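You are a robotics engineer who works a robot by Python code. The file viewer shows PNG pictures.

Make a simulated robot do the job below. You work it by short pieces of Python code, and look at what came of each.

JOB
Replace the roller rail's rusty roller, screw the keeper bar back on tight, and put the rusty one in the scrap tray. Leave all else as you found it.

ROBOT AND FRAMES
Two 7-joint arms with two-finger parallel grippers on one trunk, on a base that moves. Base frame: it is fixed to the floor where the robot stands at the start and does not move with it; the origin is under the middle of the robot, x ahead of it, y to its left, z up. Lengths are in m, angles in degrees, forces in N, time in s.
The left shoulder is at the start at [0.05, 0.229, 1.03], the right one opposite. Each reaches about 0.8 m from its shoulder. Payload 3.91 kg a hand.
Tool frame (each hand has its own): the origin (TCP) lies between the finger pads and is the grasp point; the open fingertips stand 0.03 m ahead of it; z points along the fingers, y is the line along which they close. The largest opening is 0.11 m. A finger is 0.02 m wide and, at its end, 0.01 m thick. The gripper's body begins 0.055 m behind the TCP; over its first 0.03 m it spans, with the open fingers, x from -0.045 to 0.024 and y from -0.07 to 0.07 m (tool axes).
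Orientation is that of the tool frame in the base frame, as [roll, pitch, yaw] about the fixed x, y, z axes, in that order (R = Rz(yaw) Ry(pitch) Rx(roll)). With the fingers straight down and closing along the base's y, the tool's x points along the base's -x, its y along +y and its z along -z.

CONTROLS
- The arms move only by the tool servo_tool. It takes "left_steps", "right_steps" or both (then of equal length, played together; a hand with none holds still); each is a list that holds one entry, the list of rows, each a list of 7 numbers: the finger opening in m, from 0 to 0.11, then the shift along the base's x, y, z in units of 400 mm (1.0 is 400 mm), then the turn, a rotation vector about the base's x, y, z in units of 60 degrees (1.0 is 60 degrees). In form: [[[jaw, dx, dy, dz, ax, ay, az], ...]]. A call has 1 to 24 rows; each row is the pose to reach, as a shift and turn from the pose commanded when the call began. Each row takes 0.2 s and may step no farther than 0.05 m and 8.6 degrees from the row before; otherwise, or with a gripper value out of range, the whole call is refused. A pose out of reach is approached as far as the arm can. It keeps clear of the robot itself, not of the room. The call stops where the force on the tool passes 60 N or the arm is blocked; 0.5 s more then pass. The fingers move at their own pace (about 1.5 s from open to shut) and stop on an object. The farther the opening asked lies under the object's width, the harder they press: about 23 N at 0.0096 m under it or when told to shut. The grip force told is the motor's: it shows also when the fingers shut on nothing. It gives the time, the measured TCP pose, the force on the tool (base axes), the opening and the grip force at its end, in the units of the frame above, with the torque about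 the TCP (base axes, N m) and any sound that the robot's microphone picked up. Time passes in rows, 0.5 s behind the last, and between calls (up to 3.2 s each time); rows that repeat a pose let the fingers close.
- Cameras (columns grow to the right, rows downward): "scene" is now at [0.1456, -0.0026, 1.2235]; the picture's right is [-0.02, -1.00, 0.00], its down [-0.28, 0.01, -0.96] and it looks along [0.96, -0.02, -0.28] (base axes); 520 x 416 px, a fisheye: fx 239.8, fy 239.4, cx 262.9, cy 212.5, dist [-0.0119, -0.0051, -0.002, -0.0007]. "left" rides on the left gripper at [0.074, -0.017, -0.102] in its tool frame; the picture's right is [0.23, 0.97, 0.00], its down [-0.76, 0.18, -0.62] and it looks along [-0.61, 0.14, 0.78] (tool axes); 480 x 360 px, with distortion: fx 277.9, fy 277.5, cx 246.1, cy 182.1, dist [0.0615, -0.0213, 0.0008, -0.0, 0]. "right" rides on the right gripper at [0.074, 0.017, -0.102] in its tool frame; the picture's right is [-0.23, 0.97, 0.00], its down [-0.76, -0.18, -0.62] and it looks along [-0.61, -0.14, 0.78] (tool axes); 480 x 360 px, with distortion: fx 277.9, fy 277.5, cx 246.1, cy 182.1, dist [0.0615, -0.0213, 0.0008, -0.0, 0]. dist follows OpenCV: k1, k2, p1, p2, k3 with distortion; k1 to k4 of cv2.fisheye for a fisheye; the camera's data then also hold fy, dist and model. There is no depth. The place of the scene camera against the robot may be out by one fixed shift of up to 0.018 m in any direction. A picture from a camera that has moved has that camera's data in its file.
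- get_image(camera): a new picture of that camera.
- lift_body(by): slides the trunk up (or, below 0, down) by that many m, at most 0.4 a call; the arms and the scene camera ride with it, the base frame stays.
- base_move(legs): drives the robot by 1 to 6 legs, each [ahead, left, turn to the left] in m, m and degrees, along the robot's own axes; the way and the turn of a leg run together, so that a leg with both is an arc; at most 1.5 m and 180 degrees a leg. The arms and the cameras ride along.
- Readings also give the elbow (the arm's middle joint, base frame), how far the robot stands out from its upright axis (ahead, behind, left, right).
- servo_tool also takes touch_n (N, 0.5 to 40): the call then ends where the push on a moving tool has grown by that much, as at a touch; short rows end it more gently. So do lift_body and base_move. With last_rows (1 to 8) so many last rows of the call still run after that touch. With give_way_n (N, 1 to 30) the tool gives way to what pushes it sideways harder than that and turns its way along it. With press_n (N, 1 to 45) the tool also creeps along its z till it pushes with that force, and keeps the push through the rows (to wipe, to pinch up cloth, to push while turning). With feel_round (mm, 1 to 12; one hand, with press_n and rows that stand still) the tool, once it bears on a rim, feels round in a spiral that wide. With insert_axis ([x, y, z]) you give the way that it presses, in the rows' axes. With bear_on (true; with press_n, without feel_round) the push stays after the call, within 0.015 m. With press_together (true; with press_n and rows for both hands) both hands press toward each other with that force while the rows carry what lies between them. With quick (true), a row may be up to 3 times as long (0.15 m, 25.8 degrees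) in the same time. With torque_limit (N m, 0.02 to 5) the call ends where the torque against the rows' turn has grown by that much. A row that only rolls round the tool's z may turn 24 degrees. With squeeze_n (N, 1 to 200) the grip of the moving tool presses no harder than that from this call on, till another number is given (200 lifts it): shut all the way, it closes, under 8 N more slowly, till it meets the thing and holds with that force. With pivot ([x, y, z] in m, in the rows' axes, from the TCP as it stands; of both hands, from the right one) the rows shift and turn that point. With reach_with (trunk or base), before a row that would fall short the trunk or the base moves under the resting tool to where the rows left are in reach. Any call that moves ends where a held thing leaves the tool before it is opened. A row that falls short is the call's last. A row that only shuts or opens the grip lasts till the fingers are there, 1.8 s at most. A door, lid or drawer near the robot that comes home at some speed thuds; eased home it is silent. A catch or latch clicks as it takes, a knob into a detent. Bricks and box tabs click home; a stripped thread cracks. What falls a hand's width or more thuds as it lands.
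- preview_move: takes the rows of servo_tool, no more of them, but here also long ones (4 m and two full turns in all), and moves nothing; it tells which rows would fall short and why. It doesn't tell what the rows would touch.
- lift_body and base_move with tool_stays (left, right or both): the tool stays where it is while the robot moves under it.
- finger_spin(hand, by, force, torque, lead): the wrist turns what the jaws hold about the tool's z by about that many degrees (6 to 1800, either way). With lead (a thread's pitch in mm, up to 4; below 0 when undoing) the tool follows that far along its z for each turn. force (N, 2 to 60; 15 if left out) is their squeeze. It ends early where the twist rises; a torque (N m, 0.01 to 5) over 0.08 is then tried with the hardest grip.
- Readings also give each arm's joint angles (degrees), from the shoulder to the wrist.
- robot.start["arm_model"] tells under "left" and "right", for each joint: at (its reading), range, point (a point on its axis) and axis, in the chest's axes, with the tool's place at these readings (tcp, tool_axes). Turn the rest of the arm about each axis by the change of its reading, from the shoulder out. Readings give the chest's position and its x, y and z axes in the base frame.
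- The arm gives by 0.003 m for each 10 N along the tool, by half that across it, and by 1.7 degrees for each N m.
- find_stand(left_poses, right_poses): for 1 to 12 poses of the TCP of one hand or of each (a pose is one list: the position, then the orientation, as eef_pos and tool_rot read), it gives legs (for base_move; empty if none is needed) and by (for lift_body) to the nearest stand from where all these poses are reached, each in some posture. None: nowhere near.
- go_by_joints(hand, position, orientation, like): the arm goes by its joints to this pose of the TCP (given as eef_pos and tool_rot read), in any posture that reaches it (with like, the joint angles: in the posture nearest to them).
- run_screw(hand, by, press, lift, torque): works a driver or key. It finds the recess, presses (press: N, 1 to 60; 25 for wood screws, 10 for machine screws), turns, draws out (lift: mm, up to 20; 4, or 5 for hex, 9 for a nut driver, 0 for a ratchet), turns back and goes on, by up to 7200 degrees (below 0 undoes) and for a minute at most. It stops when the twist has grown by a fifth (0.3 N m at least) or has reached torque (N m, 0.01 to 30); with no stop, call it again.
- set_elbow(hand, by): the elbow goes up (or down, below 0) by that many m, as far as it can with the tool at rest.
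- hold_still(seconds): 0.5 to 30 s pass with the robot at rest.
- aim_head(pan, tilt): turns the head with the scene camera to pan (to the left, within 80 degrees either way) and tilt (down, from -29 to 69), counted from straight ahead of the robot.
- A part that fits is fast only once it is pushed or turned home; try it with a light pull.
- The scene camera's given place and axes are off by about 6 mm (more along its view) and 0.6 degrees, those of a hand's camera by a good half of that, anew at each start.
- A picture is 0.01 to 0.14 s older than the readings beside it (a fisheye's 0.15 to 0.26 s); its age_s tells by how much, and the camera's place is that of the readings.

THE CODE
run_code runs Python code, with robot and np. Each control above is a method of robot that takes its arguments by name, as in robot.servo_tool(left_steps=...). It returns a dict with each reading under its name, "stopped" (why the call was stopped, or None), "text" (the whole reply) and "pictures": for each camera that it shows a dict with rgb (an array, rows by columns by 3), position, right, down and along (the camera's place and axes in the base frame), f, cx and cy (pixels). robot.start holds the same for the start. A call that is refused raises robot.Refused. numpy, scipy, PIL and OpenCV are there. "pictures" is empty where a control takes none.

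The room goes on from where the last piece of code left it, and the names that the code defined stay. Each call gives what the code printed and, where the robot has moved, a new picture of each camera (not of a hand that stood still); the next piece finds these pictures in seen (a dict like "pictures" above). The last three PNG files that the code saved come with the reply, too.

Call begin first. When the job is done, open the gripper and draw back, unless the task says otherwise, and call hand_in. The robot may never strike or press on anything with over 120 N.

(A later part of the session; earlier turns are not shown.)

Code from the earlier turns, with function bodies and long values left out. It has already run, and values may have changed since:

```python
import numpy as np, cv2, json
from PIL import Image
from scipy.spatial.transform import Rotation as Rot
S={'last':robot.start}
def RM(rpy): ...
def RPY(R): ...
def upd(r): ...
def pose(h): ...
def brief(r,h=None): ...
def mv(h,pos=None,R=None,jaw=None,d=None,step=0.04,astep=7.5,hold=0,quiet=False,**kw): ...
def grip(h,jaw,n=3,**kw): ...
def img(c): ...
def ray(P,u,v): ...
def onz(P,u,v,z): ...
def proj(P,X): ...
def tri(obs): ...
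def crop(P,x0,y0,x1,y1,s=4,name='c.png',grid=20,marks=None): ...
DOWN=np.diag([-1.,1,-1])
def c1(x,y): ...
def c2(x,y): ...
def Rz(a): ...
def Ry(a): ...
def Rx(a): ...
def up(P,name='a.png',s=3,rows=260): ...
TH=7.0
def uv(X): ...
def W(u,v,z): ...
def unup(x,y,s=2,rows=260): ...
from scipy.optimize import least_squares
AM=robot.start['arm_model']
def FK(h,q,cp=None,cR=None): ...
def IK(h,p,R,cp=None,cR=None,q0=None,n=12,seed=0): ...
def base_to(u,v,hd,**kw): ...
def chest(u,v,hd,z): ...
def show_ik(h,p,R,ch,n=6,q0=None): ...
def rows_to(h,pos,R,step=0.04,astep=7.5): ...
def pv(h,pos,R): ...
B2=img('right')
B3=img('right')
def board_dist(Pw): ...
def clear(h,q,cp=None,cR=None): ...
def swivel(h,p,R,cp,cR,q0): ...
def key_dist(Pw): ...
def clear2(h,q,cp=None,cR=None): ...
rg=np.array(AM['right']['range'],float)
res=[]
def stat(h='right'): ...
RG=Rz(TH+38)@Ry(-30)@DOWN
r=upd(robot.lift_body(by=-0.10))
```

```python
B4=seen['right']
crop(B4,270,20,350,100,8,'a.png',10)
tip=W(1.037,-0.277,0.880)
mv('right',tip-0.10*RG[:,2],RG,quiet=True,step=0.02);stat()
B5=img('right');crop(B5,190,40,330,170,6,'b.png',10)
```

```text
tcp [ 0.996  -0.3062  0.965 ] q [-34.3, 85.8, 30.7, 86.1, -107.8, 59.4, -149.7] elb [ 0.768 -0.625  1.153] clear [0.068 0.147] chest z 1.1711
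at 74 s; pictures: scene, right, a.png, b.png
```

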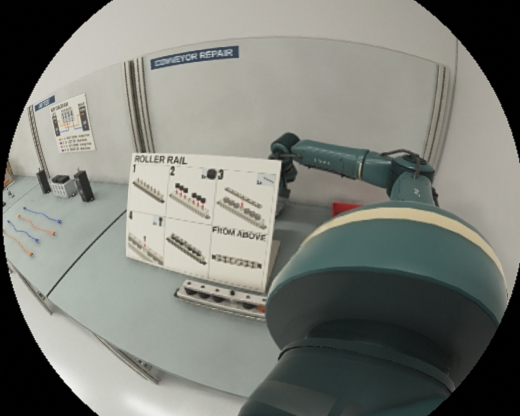

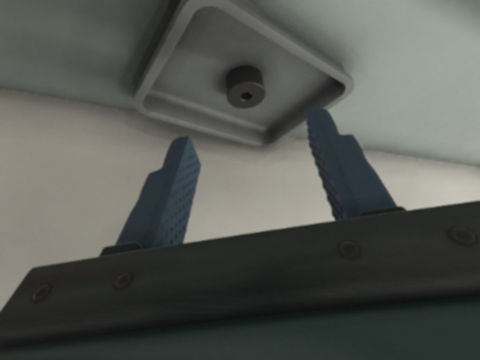

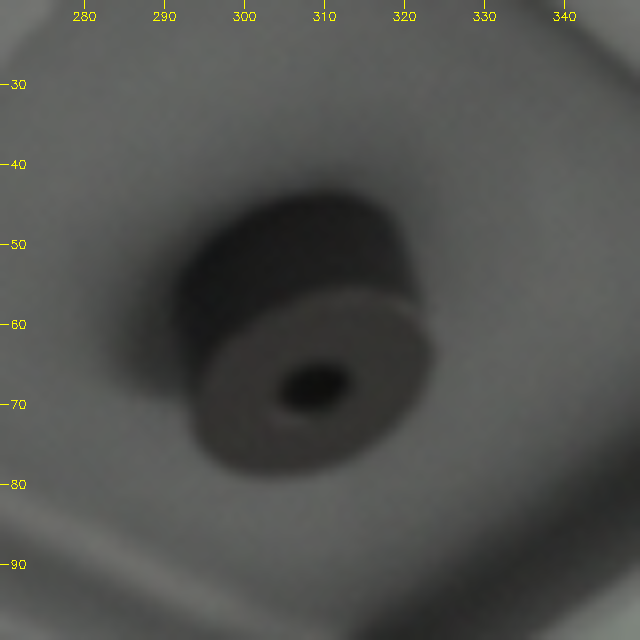

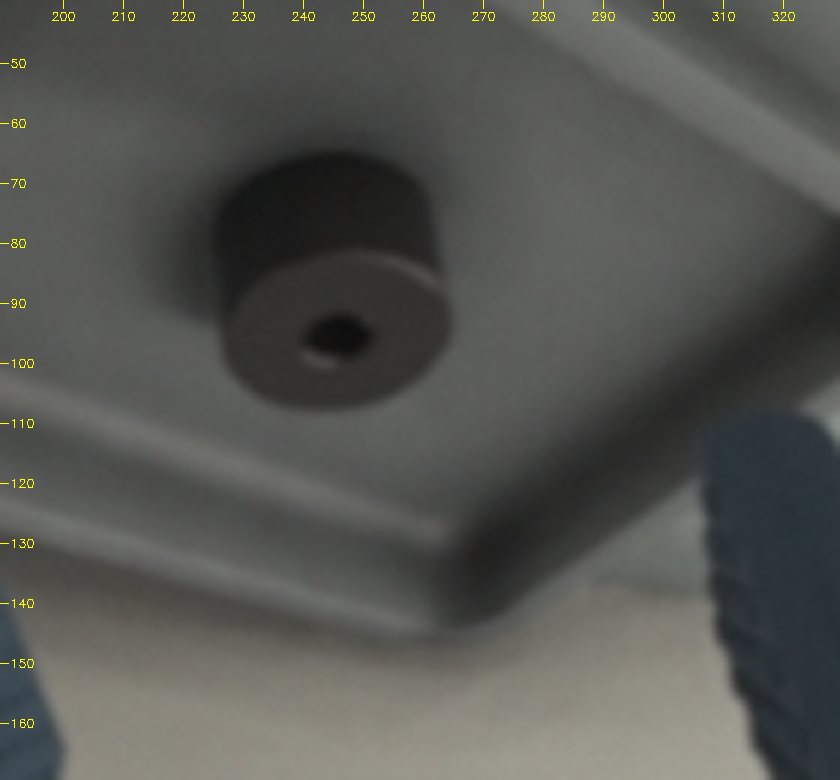

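```python
obs=[(B2,295.6,93.4),(B3,246.1,89.0),(B4,308.6,68.3),(B5,245.7,96.0)]
X,e=tri(obs);print('roller top',uv(X),e);SP=X
X2,e=tri(obs[2:]);print(uv(X2),e)
def circ(c,r,n=24): a=np.linspace(0,2*np.pi,n,endpoint=False); return np.array(c)+np.c_[r*np.cos(a),r*np.sin(a),0*a]
p,R=pose('right');g=S['last']['right_finger_gap']
tips=[p+R@np.array([sx*.01,sy*g/2,.03]) for sx in(-1,1) for sy in(-1,1)]
c=onz(B5,245.7,96,SP[2])
crop(B5,160,40,350,180,6,'b.png',10,marks=np.vstack([proj(B5,circ(c,.014)),proj(B5,circ(c-[0,0,.018],.014)),proj(B5,tips)]))
```

```text
roller top [ 1.0393 -0.2756  0.8788] [0.84, 0.44, 0.67, 0.46]
[ 1.0383 -0.2762  0.8797] [0.51, 0.51]
at 74 s; pictures: b.png
```

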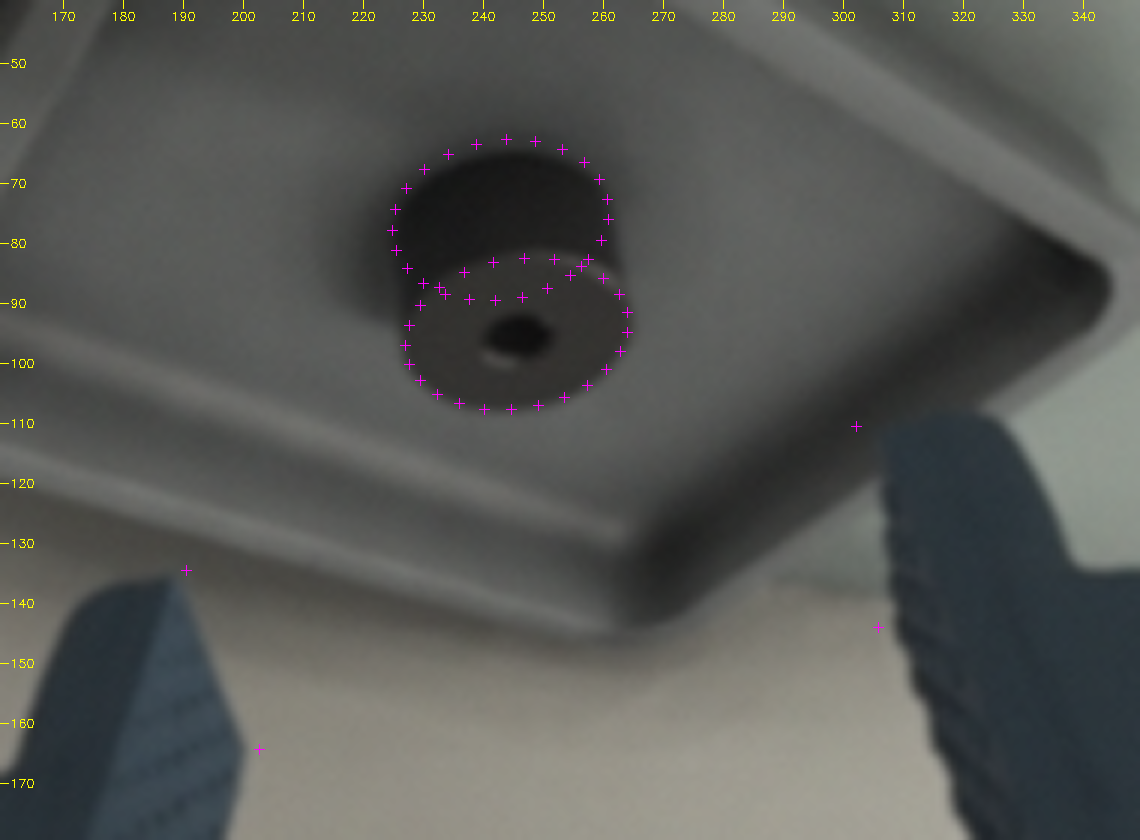

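```python
ax=np.array([c[0],c[1],0.874]); tip=ax+0.004*RG[:,2]; G=tip-0.03*RG[:,2]
mv('right',G-0.03*RG[:,2],RG,jaw=0.05,quiet=True,step=0.015);stat()
B6=img('right')
mv('right',G,RG,step=0.006,touch_n=4);stat()
B7=img('right');crop(B7,160,60,350,220,6,'b.png',10,marks=np.vstack([proj(B7,circ(c,.0145))]))
```

```text
tcp [ 1.02   -0.2928  0.9243] q [-46.0, 99.0, 21.7, 75.8, -92.2, 40.4, -151.0] elb [ 0.778 -0.578  1.196] clear [0.077 0.159] chest z 1.1711
right pos [1.0539, -0.1594, 0.8939] rot [-179.9, 30.0, -135.1] F [-0.1, 1.2, 3.5] T [0.09, 0.04, -0.01] gap 0.0501 gf 0.4
   right joints allow a turn about the tool's z of: [360.0, -20.0]
  tcp [ 1.0266 -0.2866  0.8939] q [-57.3, 105.1, 22.5, 70.9, -84.3, 32.1, -151.4] elb [ 0.781 -0.551  1.2  ] clear [0.073 0.158] chest z 1.1712
at 78 s; pictures: scene, right, b.png
```

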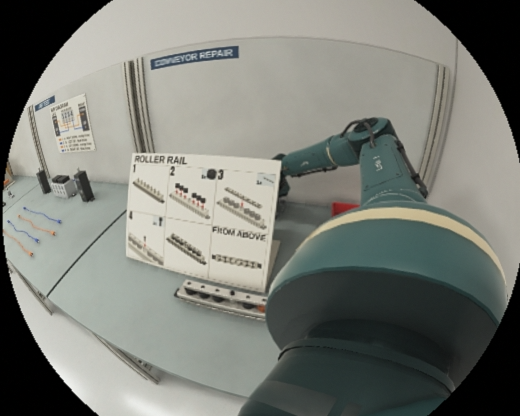

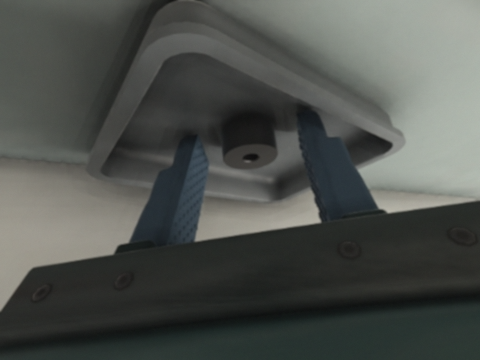

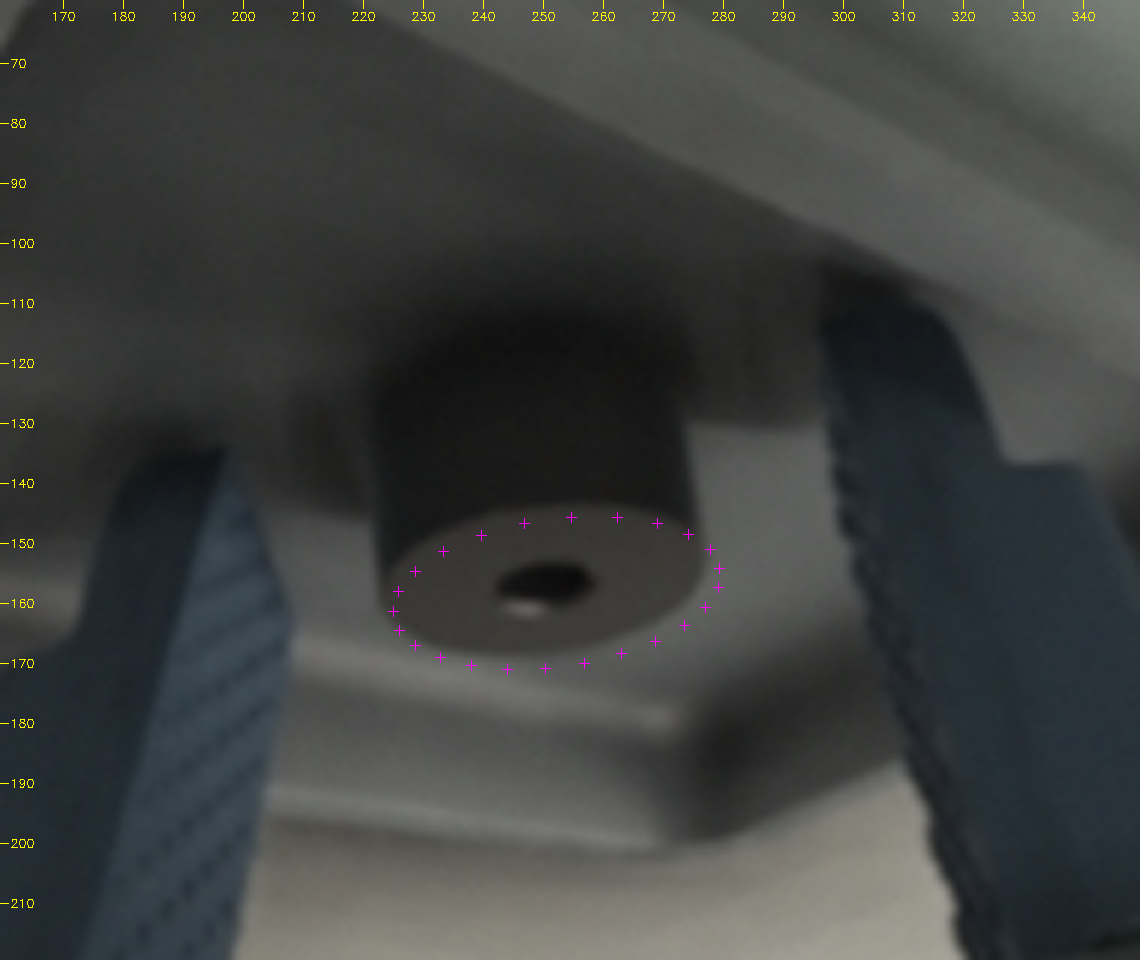

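```python
mv('right',d=[0,0,0.002])
grip('right',0.0,n=2,squeeze_n=20)
GZ=pose('right')[0][2]
mv('right',d=[0,0,0.035],step=0.012);stat()
B8=img('right');crop(B8,160,60,350,220,6,'b.png',10)
```

```text
right pos [1.0542, -0.1575, 0.897] rot [-179.7, 29.8, -135.1] F [-0.2, -0.4, -0.1] T [-0.02, 0.03, 0.0] gap 0.0498 gf 0.0
   right joints allow a turn about the tool's z of: [360.0, -20.0]
right pos [1.0541, -0.1572, 0.897] rot [-179.8, 29.8, -135.1] F [0.9, 0.8, 0.5] T [-0.02, 0.02, 0.04] gap 0.0277 gf 18.3
   right joints allow a turn about the tool's z of: [360.0, -20.0]
right pos [1.0556, -0.1571, 0.9304] rot [-179.7, 29.8, -135.1] F [-0.1, -0.2, -0.7] T [-0.01, 0.0, 0.01] gap 0.0277 gf 18.1
   right joints allow a turn about the tool's z of: [360.0, -20.0]
  tcp [ 1.0286 -0.2846  0.9304] q [-48.1, 102.9, 21.5, 72.6, -87.1, 39.6, -152.6] elb [ 0.782 -0.562  1.207] clear [0.074 0.174] chest z 1.1711
at 81 s; pictures: scene, right, b.png
```

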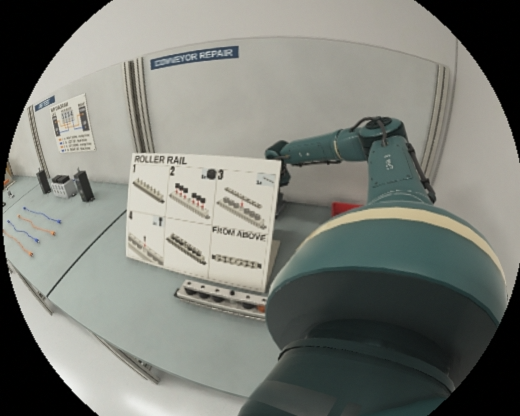

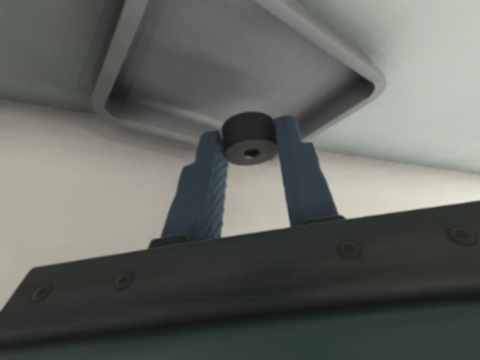

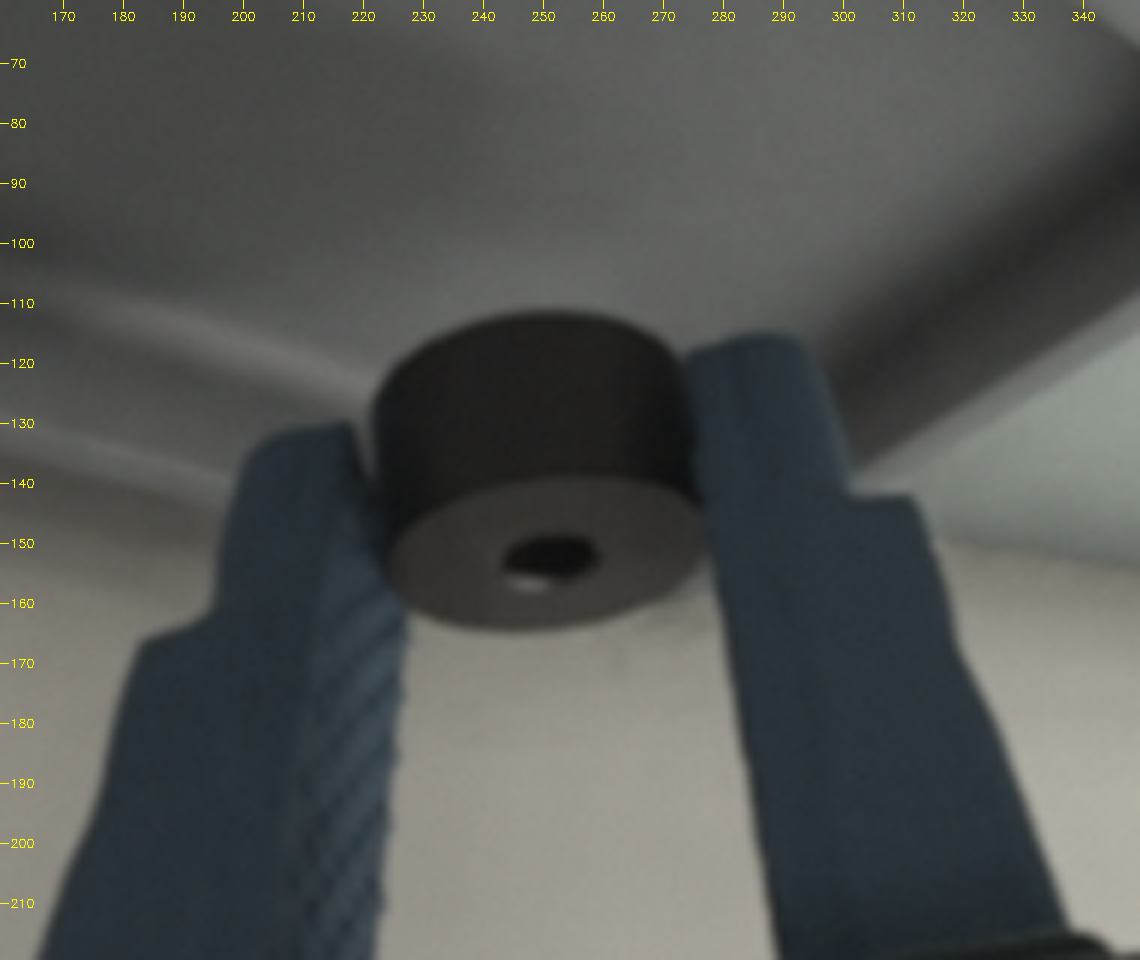

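```python
mv('right',W(1.0,-0.37,0.99),RG,quiet=True,step=0.02);stat()
mv('right',W(0.98,-0.42,1.10),RG,quiet=True,step=0.025);stat()
r=upd(robot.lift_body(by=0.09));stat()
mv('right',W(0.72,-0.44,1.19),Rz(TH+45)@Ry(-20)@DOWN,step=0.03);stat()
```

```text
tcp [ 1.0006 -0.3714  0.9934] q [-29.1, 70.1, 46.7, 90.2, -116.5, 76.7, -163.4] elb [ 0.748 -0.656  1.084] clear [0.109 0.127] chest z 1.1711
  tcp [ 0.978  -0.4186  1.0999] q [-27.8, 69.7, 66.7, 95.4, -115.7, 97.9, -167.7] elb [ 0.743 -0.66   1.087] clear [0.177 0.164] chest z 1.1711
  tcp [ 0.9796 -0.4177  1.1887] q [-27.2, 69.4, 66.2, 95.4, -116.0, 97.8, -167.8] elb [ 0.744 -0.659  1.179] clear [0.235 0.229] chest z 1.2613
right pos [0.7678, -0.349, 1.1909] rot [-179.8, 20.2, -128.2] F [0.2, 1.1, -1.7] T [-0.01, 0.02, -0.01] gap 0.0277 gf 17.9
   right joints allow a turn about the tool's z of: [300.0, -40.0]
  tcp [ 0.7195 -0.44    1.1909] q [-51.6, 61.8, 96.2, 143.9, -84.1, 115.3, -131.8] elb [ 0.705 -0.718  1.18 ] clear [0.304 0.268] chest z 1.2577
at 88 s; pictures: scene, right, left
```

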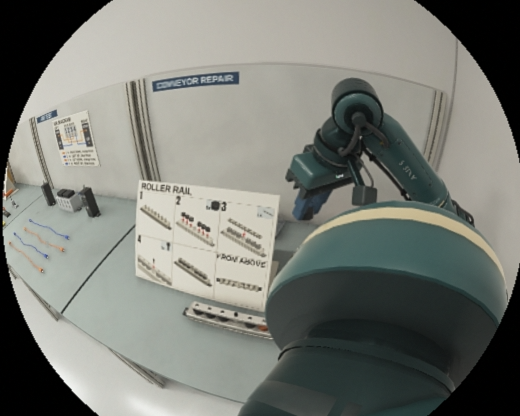

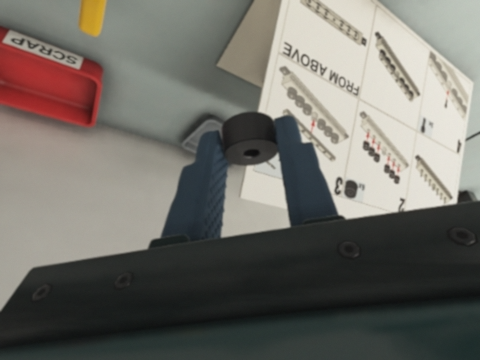

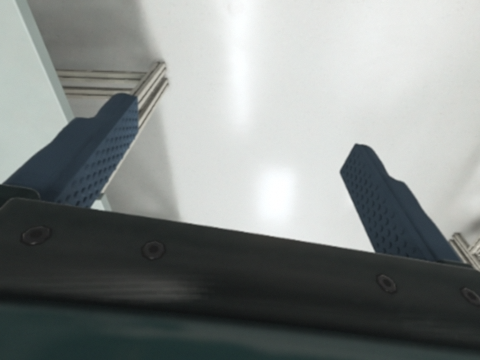

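```python
r=base_to(0.19,-0.24,69.5);stat()
mv('right',W(0.53,0.07,1.19),Rz(TH+60)@Ry(-20)@DOWN,step=0.04,quiet=True);stat()
print(S['last']['stands out'])
r=base_to(0.19,-0.24,8);stat()
r=upd(robot.aim_head(pan=-15,tilt=42))
```

```text
base [ 0.1875 -0.2396] 69.4 None [0.341, 0.295, 0.567, 0.573]
  tcp [ 0.6626 -0.1912  1.1906] q [-51.6, 62.2, 96.2, 143.8, -84.0, 115.4, -131.7] elb [ 0.649 -0.468  1.181] clear [0.21  0.215] chest z 1.2581
  tcp [ 0.654  -0.1674  1.1914] q [-52.0, 67.1, 93.6, 143.7, -83.6, 113.1, -127.4] elb [ 0.669 -0.453  1.196] clear [0.199 0.226] chest z 1.2581
[0.341, 0.295, 0.567, 0.584]
base [ 0.1892 -0.2374] 7.800000000000001 None [0.341, 0.295, 0.567, 0.584]
  tcp [ 0.4715 -0.6155  1.1919] q [-52.0, 66.9, 93.7, 143.9, -83.8, 113.1, -127.4] elb [ 0.226 -0.762  1.194] clear [0.542 0.509] chest z 1.2581
at 95 s; pictures: scene, right, left
```

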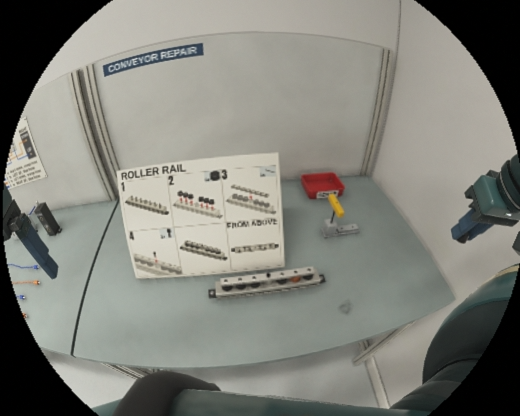

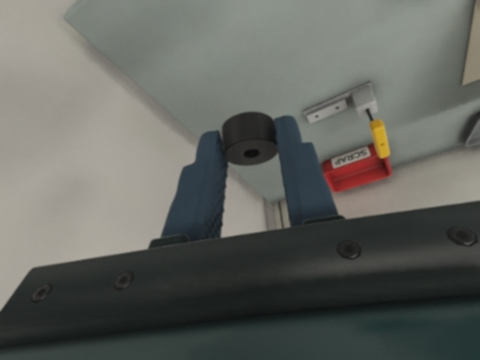

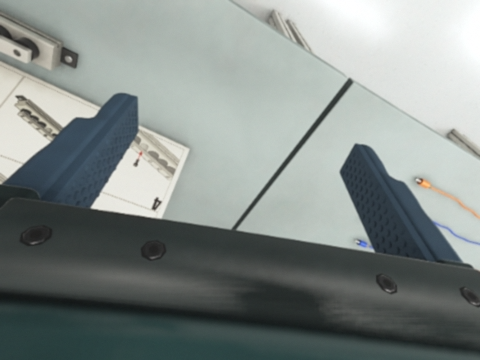

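```python
_mv=mv
def mv(h,*a,**k):
    q=k.get('quiet',False); r=_mv(h,*a,**k)
    if q and not r['stopped'] and 'out of reach' in r['text']: print('SHORT',[l for l in r['text'].split('\n') if 'out of reach' in l])
    return r
RP=Rz(TH+5)@Ry(-30)@DOWN
mv('right',W(0.62,-0.56,1.08),RP,quiet=True,step=0.03);stat()
r=upd(robot.lift_body(by=-0.07));stat()
mv('right',W(0.62,-0.56,0.925),RP,step=0.02);stat()
```

```text
tcp [ 0.6206 -0.5621  1.0787] q [-47.5, 82.1, 46.7, 132.9, -114.4, 69.9, -137.4] elb [ 0.298 -0.769  1.23 ] clear [0.381 0.335] chest z 1.2591
  tcp [ 0.6201 -0.5627  1.0102] q [-50.4, 82.5, 50.3, 132.9, -113.7, 69.9, -137.3] elb [ 0.297 -0.765  1.16 ] clear [0.351 0.289] chest z 1.1866
right pos [0.6832, -0.4825, 0.9245] rot [179.9, 30.1, -167.9] F [-0.4, -0.1, -0.2] T [-0.02, 0.02, 0.01] gap 0.0277 gf 17.7
   right joints allow a turn about the tool's z of: [360.0, -40.0]
  tcp [ 0.6193 -0.5622  0.9245] q [-56.7, 86.1, 37.2, 129.9, -128.3, 55.3, -128.6] elb [ 0.31  -0.768  1.164] clear [0.311 0.244] chest z 1.1818
at 100 s; pictures: scene, right, left
```

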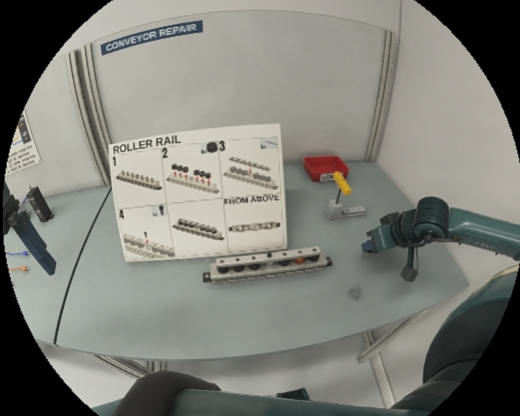

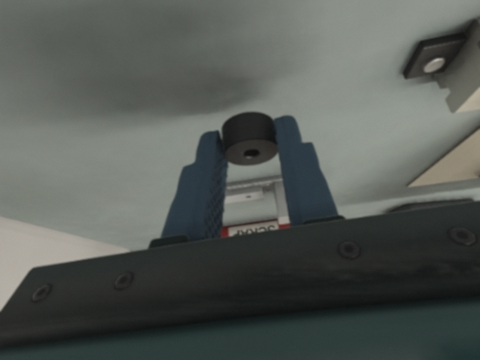

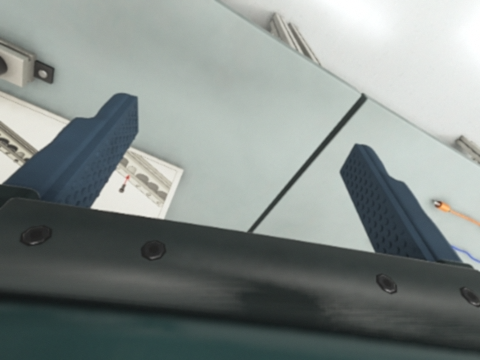

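```python
mv('right',d=[0,0,-0.02],step=0.01,quiet=True,touch_n=3)
r=mv('right',d=[0,0,-0.02],step=0.002,touch_n=3)
if r['stopped']:
    pS,RS=pose('right'); print('place z',pS[2],'vs pick',GZ)
    grip('right',0.05,n=3)
    mv('right',d=-0.05*RP[:,2]+np.array([0,0,0.02]),step=0.02)
    SPARE=pS+0.026*RS[:,2]; print(uv(SPARE))
```

```text
right pos [0.6846, -0.4797, 0.8924] rot [179.9, 30.1, -167.9] F [0.3, -1.0, -0.2] T [0.04, 0.01, -0.02] gap 0.0277 gf 17.5
STOPPED stopped in row 8 (right hand): the force on the tool changed by as much as was asked; the commanded pose now lies on the row's line, as far along as the tool got
   right joints allow a turn about the tool's z of: [290.0, -50.0] | stopped in row 8 (right hand): the force on the tool changed by as much as was asked; the commanded pose now lies on the row's line, as far along as the tool got
place z 0.8924 vs pick 0.897
right pos [0.6846, -0.4795, 0.8924] rot [-179.6, 30.1, -167.6] F [0.1, -0.4, 0.6] T [0.02, -0.01, 0.01] gap 0.0496 gf 0.1
   right joints allow a turn about the tool's z of: [290.0, -50.0]
right pos [0.6589, -0.4838, 0.9553] rot [-179.6, 30.1, -167.6] F [0.2, -0.4, 0.0] T [-0.03, 0.0, 0.0] gap 0.0496 gf 0.0
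   right joints allow a turn about the tool's z of: [360.0, -40.0]
[ 0.634  -0.5584  0.8699]
at 106 s; pictures: scene, right
```

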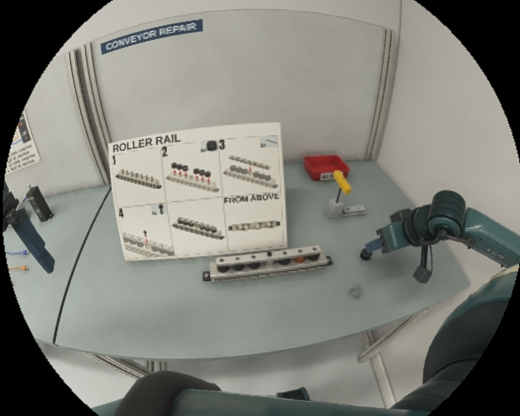

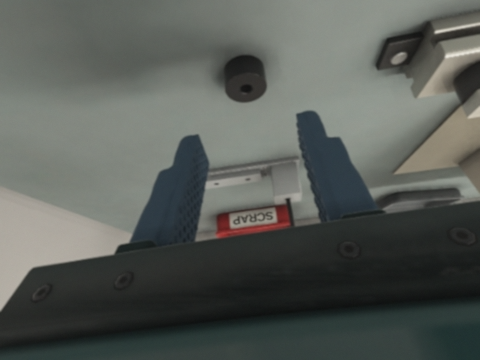

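```python
D0=Rz(TH)@DOWN
mv('right',W(0.58,-0.50,1.04),D0,jaw=0.11,quiet=True,step=0.03)
mv('right',W(0.595,-0.31,1.02),D0,quiet=True,step=0.03);stat()
robot.hold_still(seconds=0.5)
E1=img('right');up(E1,'a.png',3)
mv('right',W(0.61,-0.30,0.975),D0,quiet=True,step=0.02);stat()
E2=img('right');up(E2,'b.png',3)
```

```text
tcp [ 0.5949 -0.3107  1.0211] q [-57.6, 147.0, 57.9, 115.2, -69.7, 67.9, -101.7] elb [ 0.521 -0.583  1.313] clear [0.248 0.327] chest z 1.1808
SHORT ['right hand out of reach, approached as far as the arm can: row 3 (row 3: joint 1, 2 at its end (1 is at the shoulder); short by 0.018 m and 0.0 degrees)']
  tcp [ 0.6049 -0.3028  0.9899] q [-66.2, 146.8, 62.1, 112.9, -76.3, 69.6, -100.0] elb [ 0.537 -0.581  1.278] clear [0.224 0.299] chest z 1.1798
at 111 s; pictures: scene, right, a.png, b.png
```

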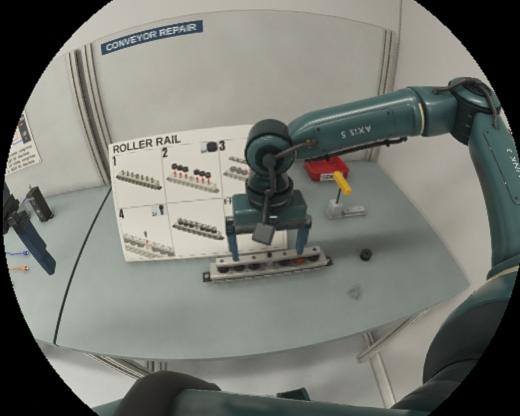

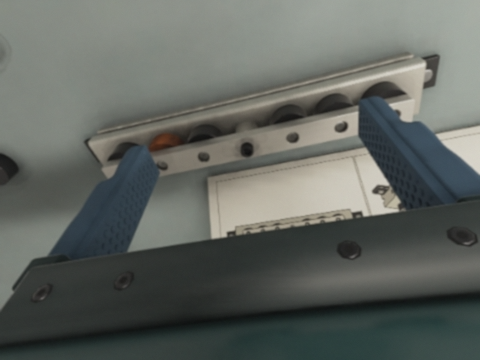

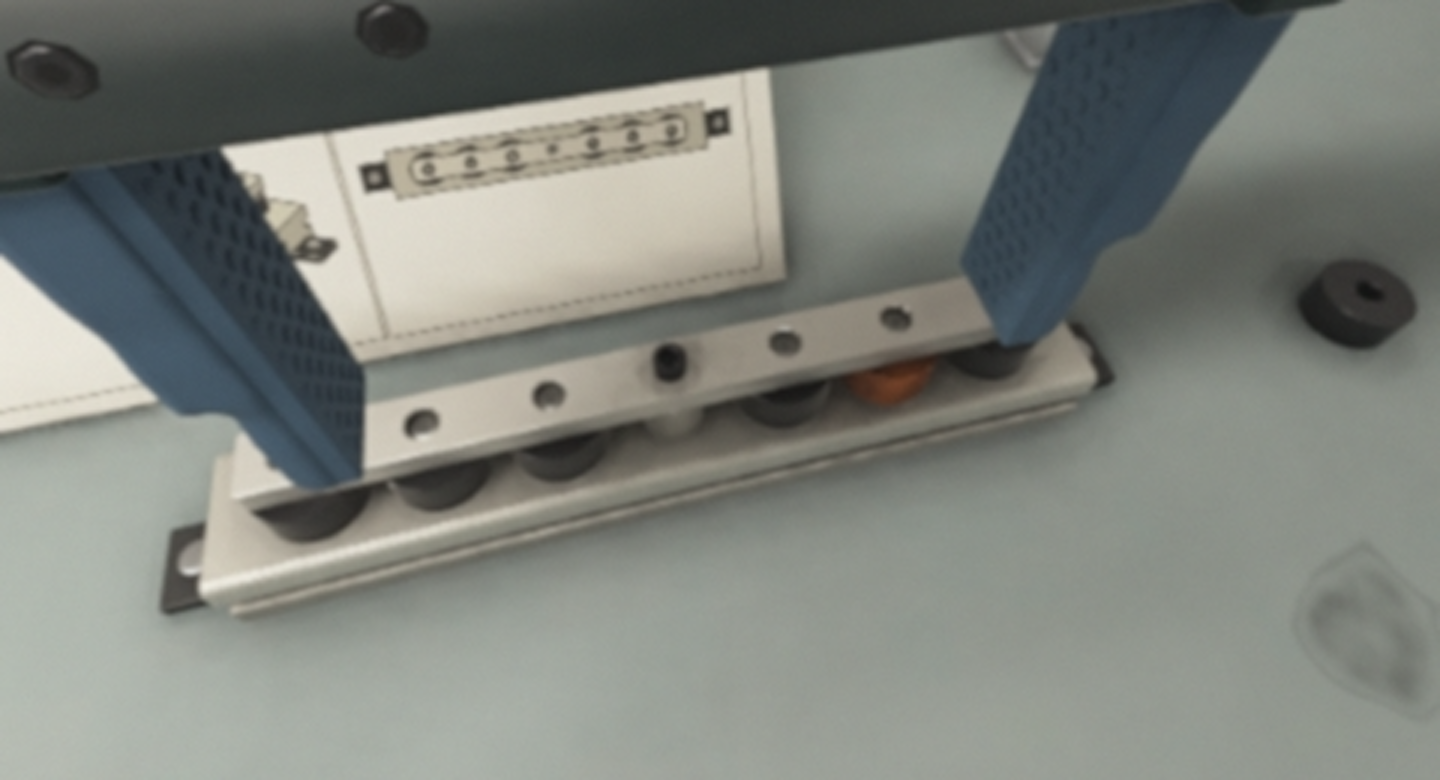

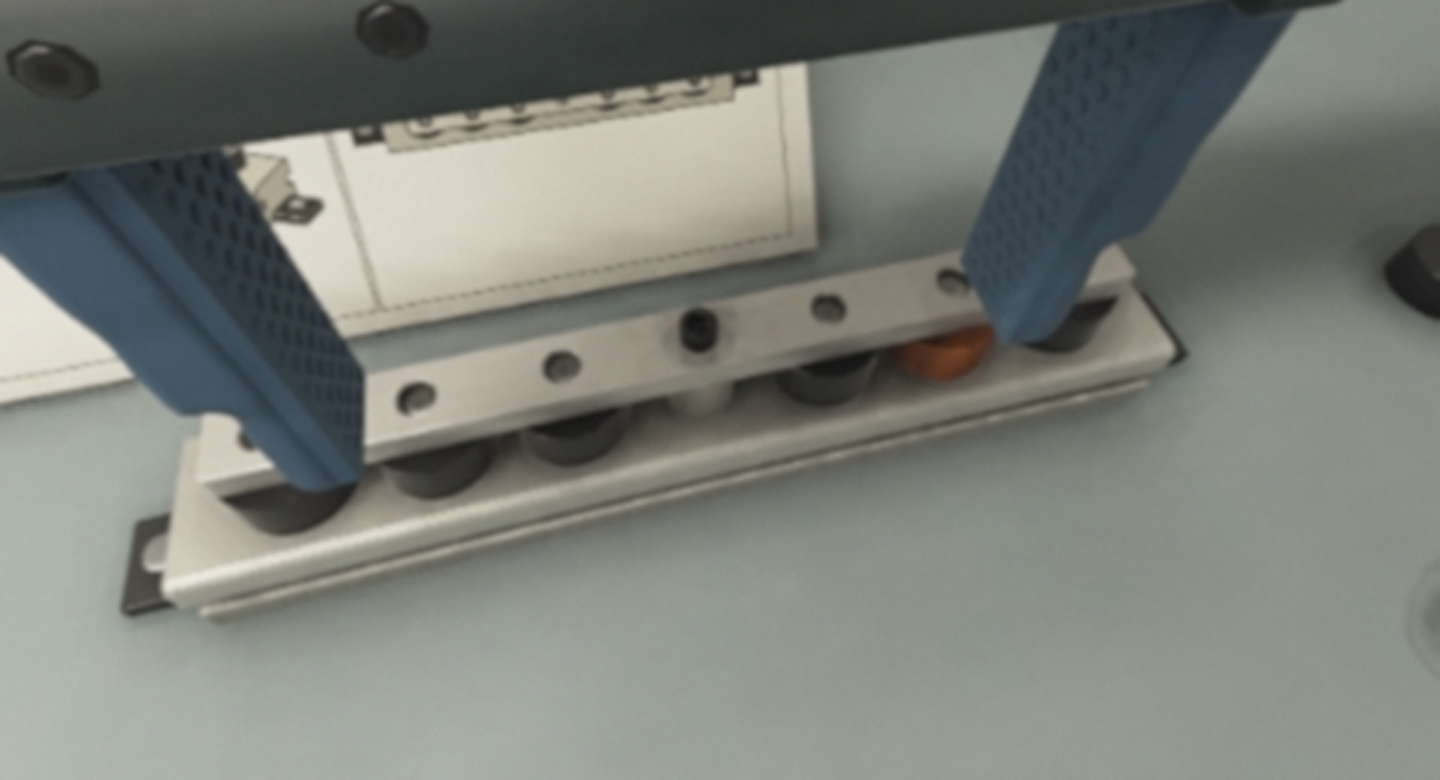

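```python
tg=[('scrK',W(.626,-.30,1.04)),('scrF',W(.626,-.30,.945)),('rol',W(.626,-.375,.915)),('bar',W(.54,-.30,.895)),('key',W(.79,-.515,.98)),('keyup',W(.79,-.515,1.06)),('hold',W(.79,-.56,.91))]
def best(h,p,R,cp,cR,q0):
    rg=np.array(AM[h]['range'],float)
    def f(q):
        a,b,_=FK(h,q,cp,cR)
        m=np.minimum(q-rg[:,0],rg[:,1]-q)[:6]
        return np.r_[(a-p)*1000,Rot.from_matrix(b@R.T).as_rotvec(degrees=True)*3,0.5*np.exp(-m/10)]
    s=least_squares(f,np.clip(q0,rg[:,0]+1,rg[:,1]-1),bounds=(rg[:,0],rg[:,1]),max_nfev=40)
    q=s.x;return np.linalg.norm(s.fun[:6]),q,np.minimum(q-rg[:,0],rg[:,1]-q)[:6].min()
for (u,v,hd,z) in [(0.19,-0.24,8,1.05),(0.21,-0.24,25,1.08),(0.21,-0.18,20,1.08),(0.21,-0.20,35,1.10)]:
    cp,cR=chest(u,v,hd,z);out=[]
    for n,p in tg:
        e,q,m=best('right',p,Rz(TH-20)@DOWN,cp,cR,np.array([-30,125,45,110,-70,80,-100.]));out.append('%s %.0f/%.0f'%(n,e,m))
    print(u,v,hd,z,out)
cp,cR=chest(0.2,-0.24,10,1.15);out=[]
for n,p in tg:
    e,q,m=best('right',p,Rz(TH-20)@DOWN,cp,cR,np.array([120,35,-120,110,-70,80,-100.]));print(n,round(e),q.round(0),round(m))
```

```text
0.19 -0.24 8 1.05 ['scrK 0/0', 'scrF 0/0', 'rol 0/10', 'bar 0/1', 'key 0/7', 'keyup 0/5', 'hold 0/9']
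0.21 -0.24 25 1.08 ['scrK 0/21', 'scrF 0/17', 'rol 0/11', 'bar 0/0', 'key 0/26', 'keyup 0/21', 'hold 0/31']
0.21 -0.18 20 1.08 ['scrK 0/23', 'scrF 0/17', 'rol 0/13', 'bar 5/0', 'key 0/27', 'keyup 0/22', 'hold 0/32']
0.21 -0.2 35 1.1 ['scrK 0/11', 'scrF 0/5', 'rol 0/4', 'bar 39/0', 'key 0/5', 'keyup 0/18', 'hold 0/11']
scrK 0 [ 120.   37. -111.  111.  -68.   80.  -83.] 33
scrF 0 [ 110.   36. -116.  113.  -80.   71.  -79.] 31
rol 0 [ 104.   51. -116.  118.  -89.   73.  -85.] 26
bar 0 [ 107.   34. -122.  128.  -92.   64.  -59.] 16
key 0 [ 109.   52. -117.   76.  -76.   82. -129.] 30
keyup 0 [ 118.   49. -118.   73.  -71.   90. -131.] 25
hold 0 [  98.   56. -113.   73.  -81.   76. -135.] 34
at 111 s; pictures: none, as the robot has not moved
```

```python
mv('right',W(0.56,-0.50,1.13),Rz(TH-10)@DOWN,quiet=True,step=0.03);stat()
r=base_to(0.10,-0.06,8);stat()
p,R=pose('right');q=np.array(S['last']['right_joint angles'])
like=[q[0]+180,180-q[1],q[2]-180,*q[3:]];print(like)
e,q2,m=best('right',p,R,None,None,np.array(like));print(e,q2.round(0),m)
for t in np.linspace(0,1,6):
    a,b,pts=FK('right',q+(q2-q)*t);print(uv(a).round(3),uv(pts[3]).round(3),b[:,2].round(2))
```

```text
tcp [ 0.5595 -0.501   1.131 ] q [-30.4, 109.1, 51.9, 123.4, -65.2, 96.6, -114.9] elb [ 0.375 -0.737  1.276] clear [0.364 0.375] chest z 1.1825
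base [ 0.0995 -0.0622] 7.5 None [0.381, 0.295, 0.566, 0.586]
  tcp [ 0.472  -0.3254  1.1313] q [-30.5, 109.3, 51.9, 123.4, -65.2, 96.5, -114.9] elb [ 0.288 -0.56   1.278] clear [0.412 0.467] chest z 1.1825
[np.float64(149.5), np.float64(70.7), np.float64(-128.1), np.float64(123.4), np.float64(-65.2), np.float64(96.5), np.float64(-114.9)]
0.0002533637511241668 [ 144.   72. -122.  123.  -66.   99. -114.] 16.23386272648672
[ 0.472 -0.324  1.13 ] [ 0.289 -0.559  1.277] [ 0.  0. -1.]
[ 0.46  -0.374  1.128] [ 0.235 -0.581  1.253] [ 0.01  0.08 -1.  ]
[ 0.456 -0.375  1.111] [ 0.225 -0.59   1.208] [-0.02  0.21 -0.98]
[ 0.463 -0.343  1.104] [ 0.256 -0.585  1.185] [-0.06  0.27 -0.96]
[ 0.469 -0.316  1.111] [ 0.292 -0.573  1.208] [-0.06  0.19 -0.98]
[ 0.472 -0.325  1.131] [ 0.292 -0.561  1.267] [ 0.  0. -1.]
at 116 s; pictures: scene, right, left
```

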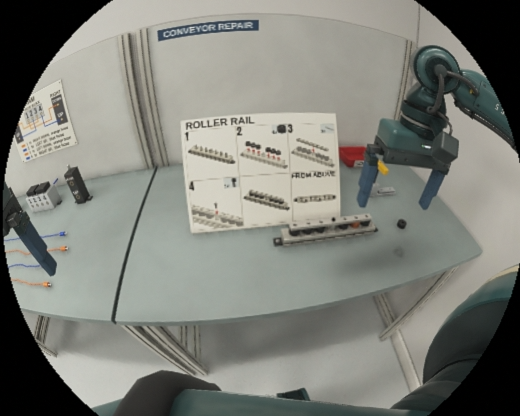

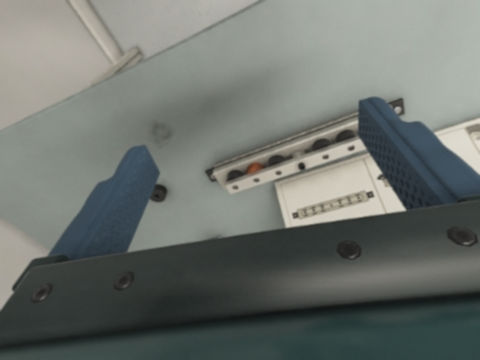

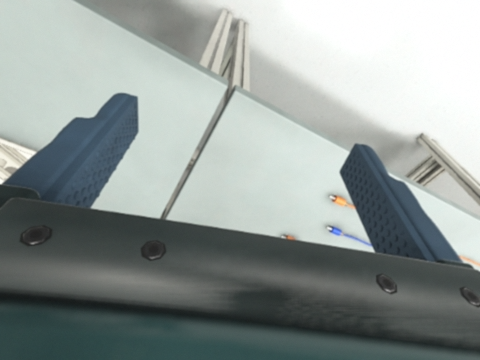

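```python
r=upd(robot.go_by_joints(hand='right',position=[float(x) for x in p],orientation=[float(x) for x in RPY(R)],like=[float(x) for x in q2]));brief(r,'right');stat()
mv('right',W(0.50,-0.20,1.10),D0,quiet=True);stat()
r=base_to(0.20,-0.23,8);stat()
r=upd(robot.lift_body(by=-0.03));stat()
```

```text
right pos [0.5081, -0.2654, 1.1312] rot [-180.0, -0.1, 177.6] F [-0.3, 0.0, -0.9] T [0.02, 0.04, 0.02] gap 0.1101 gf 0.0
  tcp [ 0.472  -0.3253  1.1312] q [137.3, 73.1, -114.4, 123.4, -67.4, 100.5, -113.4] elb [ 0.299 -0.563  1.257] clear [0.413 0.464] chest z 1.1858
  tcp [ 0.4993 -0.2001  1.1009] q [128.5, 48.0, -114.1, 118.2, -65.4, 84.0, -108.8] elb [ 0.387 -0.476  1.317] clear [0.371 0.466] chest z 1.1828
base [ 0.1986 -0.2293] 7.4 None [0.425, 0.295, 0.566, 0.515]
  tcp [ 0.5991 -0.3658  1.1008] q [128.5, 48.0, -114.1, 118.2, -65.4, 84.0, -108.8] elb [ 0.485 -0.642  1.313] clear [0.288 0.358] chest z 1.1836
  tcp [ 0.6007 -0.3657  1.0707] q [128.7, 47.9, -114.2, 118.2, -65.4, 83.9, -108.9] elb [ 0.485 -0.644  1.286] clear [0.273 0.335] chest z 1.1538
at 127 s; pictures: scene, right, left
```

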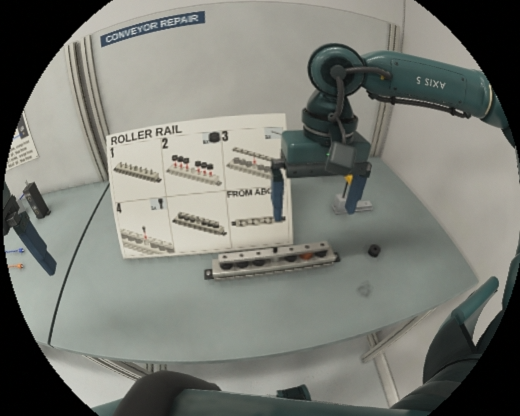

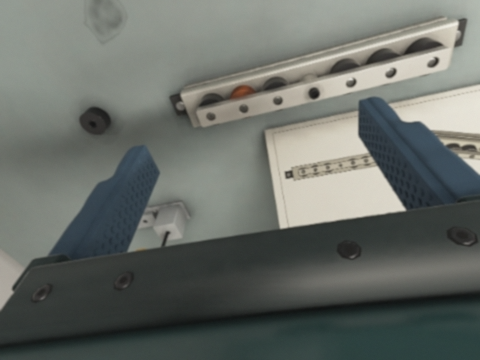

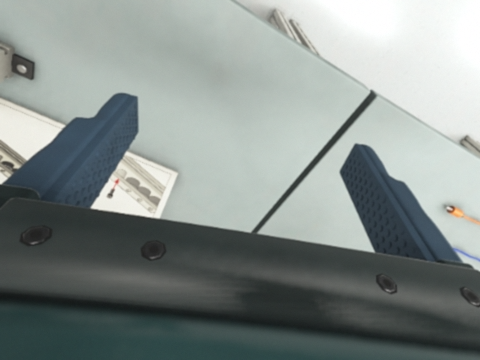

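```python
def snap(h='right'):
    r=upd(robot.hold_still(seconds=0.5)); P=img(h); P['tcp'],P['R']=pose(h); return P
V=[]
for yaw,du,dv,z in [(0,-0.02,0,1.03),(55,-0.02,-0.01,0.99),(0,0.0,0,0.975),(-60,-0.01,0.01,0.99),(-100,0,0.02,1.0)]:
    mv('right',W(0.626+du,-0.30+dv,z),Rz(TH+yaw)@DOWN,quiet=True,step=0.03);stat()
    V.append(snap())
Image.fromarray(np.vstack([np.hstack([v['rgb'][:240] for v in V[:3]]),np.hstack([v['rgb'][:240] for v in V[3:]]+[V[0]['rgb'][:240]*0])])).save('a.png')
```

```text
tcp [ 0.6048 -0.3011  1.0293] q [121.2, 35.8, -113.5, 114.6, -68.8, 76.7, -101.2] elb [ 0.529 -0.585  1.281] clear [0.246 0.321] chest z 1.1538
  tcp [ 0.6063 -0.3083  0.9916] q [112.9, 38.2, -111.3, 116.2, -76.6, 76.5, -154.5] elb [ 0.54  -0.595  1.245] clear [0.224 0.287] chest z 1.1552
  tcp [ 0.628  -0.3013  0.975 ] q [114.5, 34.0, -117.3, 111.1, -74.8, 71.5, -102.3] elb [ 0.548 -0.575  1.256] clear [0.195 0.277] chest z 1.1536
  tcp [ 0.6159 -0.2876  0.9905] q [120.8, 30.7, -121.2, 112.5, -69.8, 67.9, -41.5] elb [ 0.539 -0.562  1.284] clear [0.215 0.303] chest z 1.1543
  tcp [ 0.6242 -0.2811  1.    ] q [124.6, 27.3, -124.6, 109.5, -64.7, 65.9, -5.1] elb [ 0.532 -0.547  1.305] clear [0.211 0.315] chest z 1.1526
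at 138 s; pictures: scene, right, a.png
```

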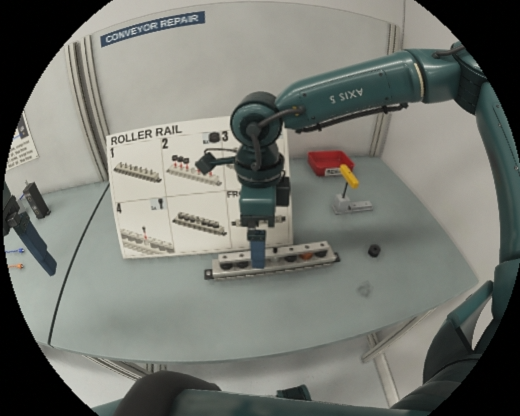

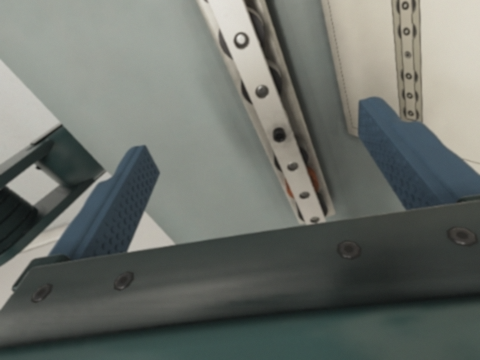

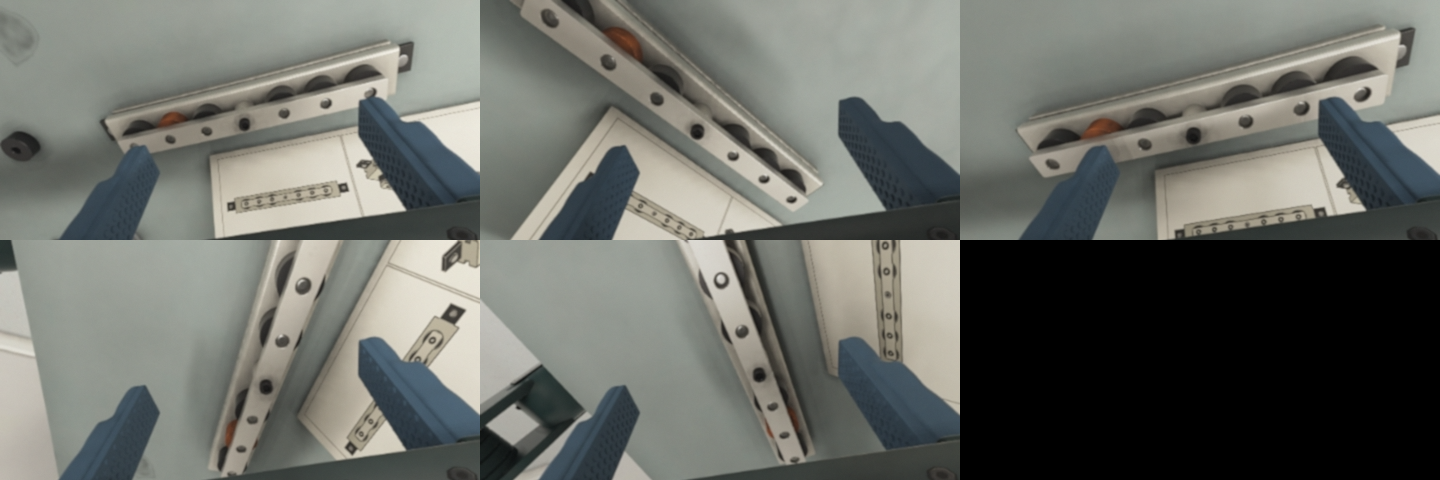

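```python
picks=[{5:(171,139.5),4:(206.5,131.5),3:(284,114),2:(326,103.5)},
{6:(69,17),5:(128,62),4:(177,99),3:(253.5,156),2:(284,179),1:(311,199.5)},
{6:(92,164),4:(185,144.5),3:(286,121.5),2:(341.5,108),1:(403,94)},
{2:(303,45.5),3:(282,101),4:(252,180),5:(241,209)},
{2:(241.5,40),3:(261.5,91.5),4:(292.5,167),5:(305,195.5)}]
H={}
for k in range(1,7):
    X,e=tri([(V[i],*picks[i][k]) for i in range(5) if k in picks[i]]);H[k]=X;print(k,uv(X),e)
def ortho(P,c,z,hu,hv,res=0.0002):
    # picture: up=+u, left=+v
    us=np.arange(hu,-hu,-res);vs=np.arange(hv,-hv,-res)
    U,Vv=np.meshgrid(us,vs,indexing='ij');cu=uv(c)
    X=(Rz(TH)@np.stack([U.ravel()+cu[0],Vv.ravel()+cu[1],np.full(U.size,z)])).T
    q=proj(P,X).reshape(*U.shape,2).astype(np.float32)
    return cv2.remap(P['rgb'],q[...,0],q[...,1],cv2.INTER_CUBIC)
C=(H[3]+H[4])/2;zb=np.mean([H[k][2] for k in (2,3,4,5)])
Image.fromarray(np.vstack([ortho(v,C,zb,0.018,0.13) for v in V])).save('a.png')
```

```text
1 [ 0.6346 -0.2095  0.9131] [0.55, 0.55]
2 [ 0.6352 -0.245   0.9155] [1.42, 1.93, 1.03, 1.07, 2.61]
3 [ 0.6355 -0.2786  0.9164] [1.18, 2.31, 1.04, 1.14, 2.37]
4 [ 0.6366 -0.3457  0.9167] [1.2, 2.31, 1.29, 1.25, 2.71]
5 [ 0.6375 -0.3795  0.9165] [2.12, 2.64, 0.92, 2.86]
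6 [ 0.6371 -0.4137  0.9135] [0.79, 0.79]
at 138 s; pictures: a.png
```

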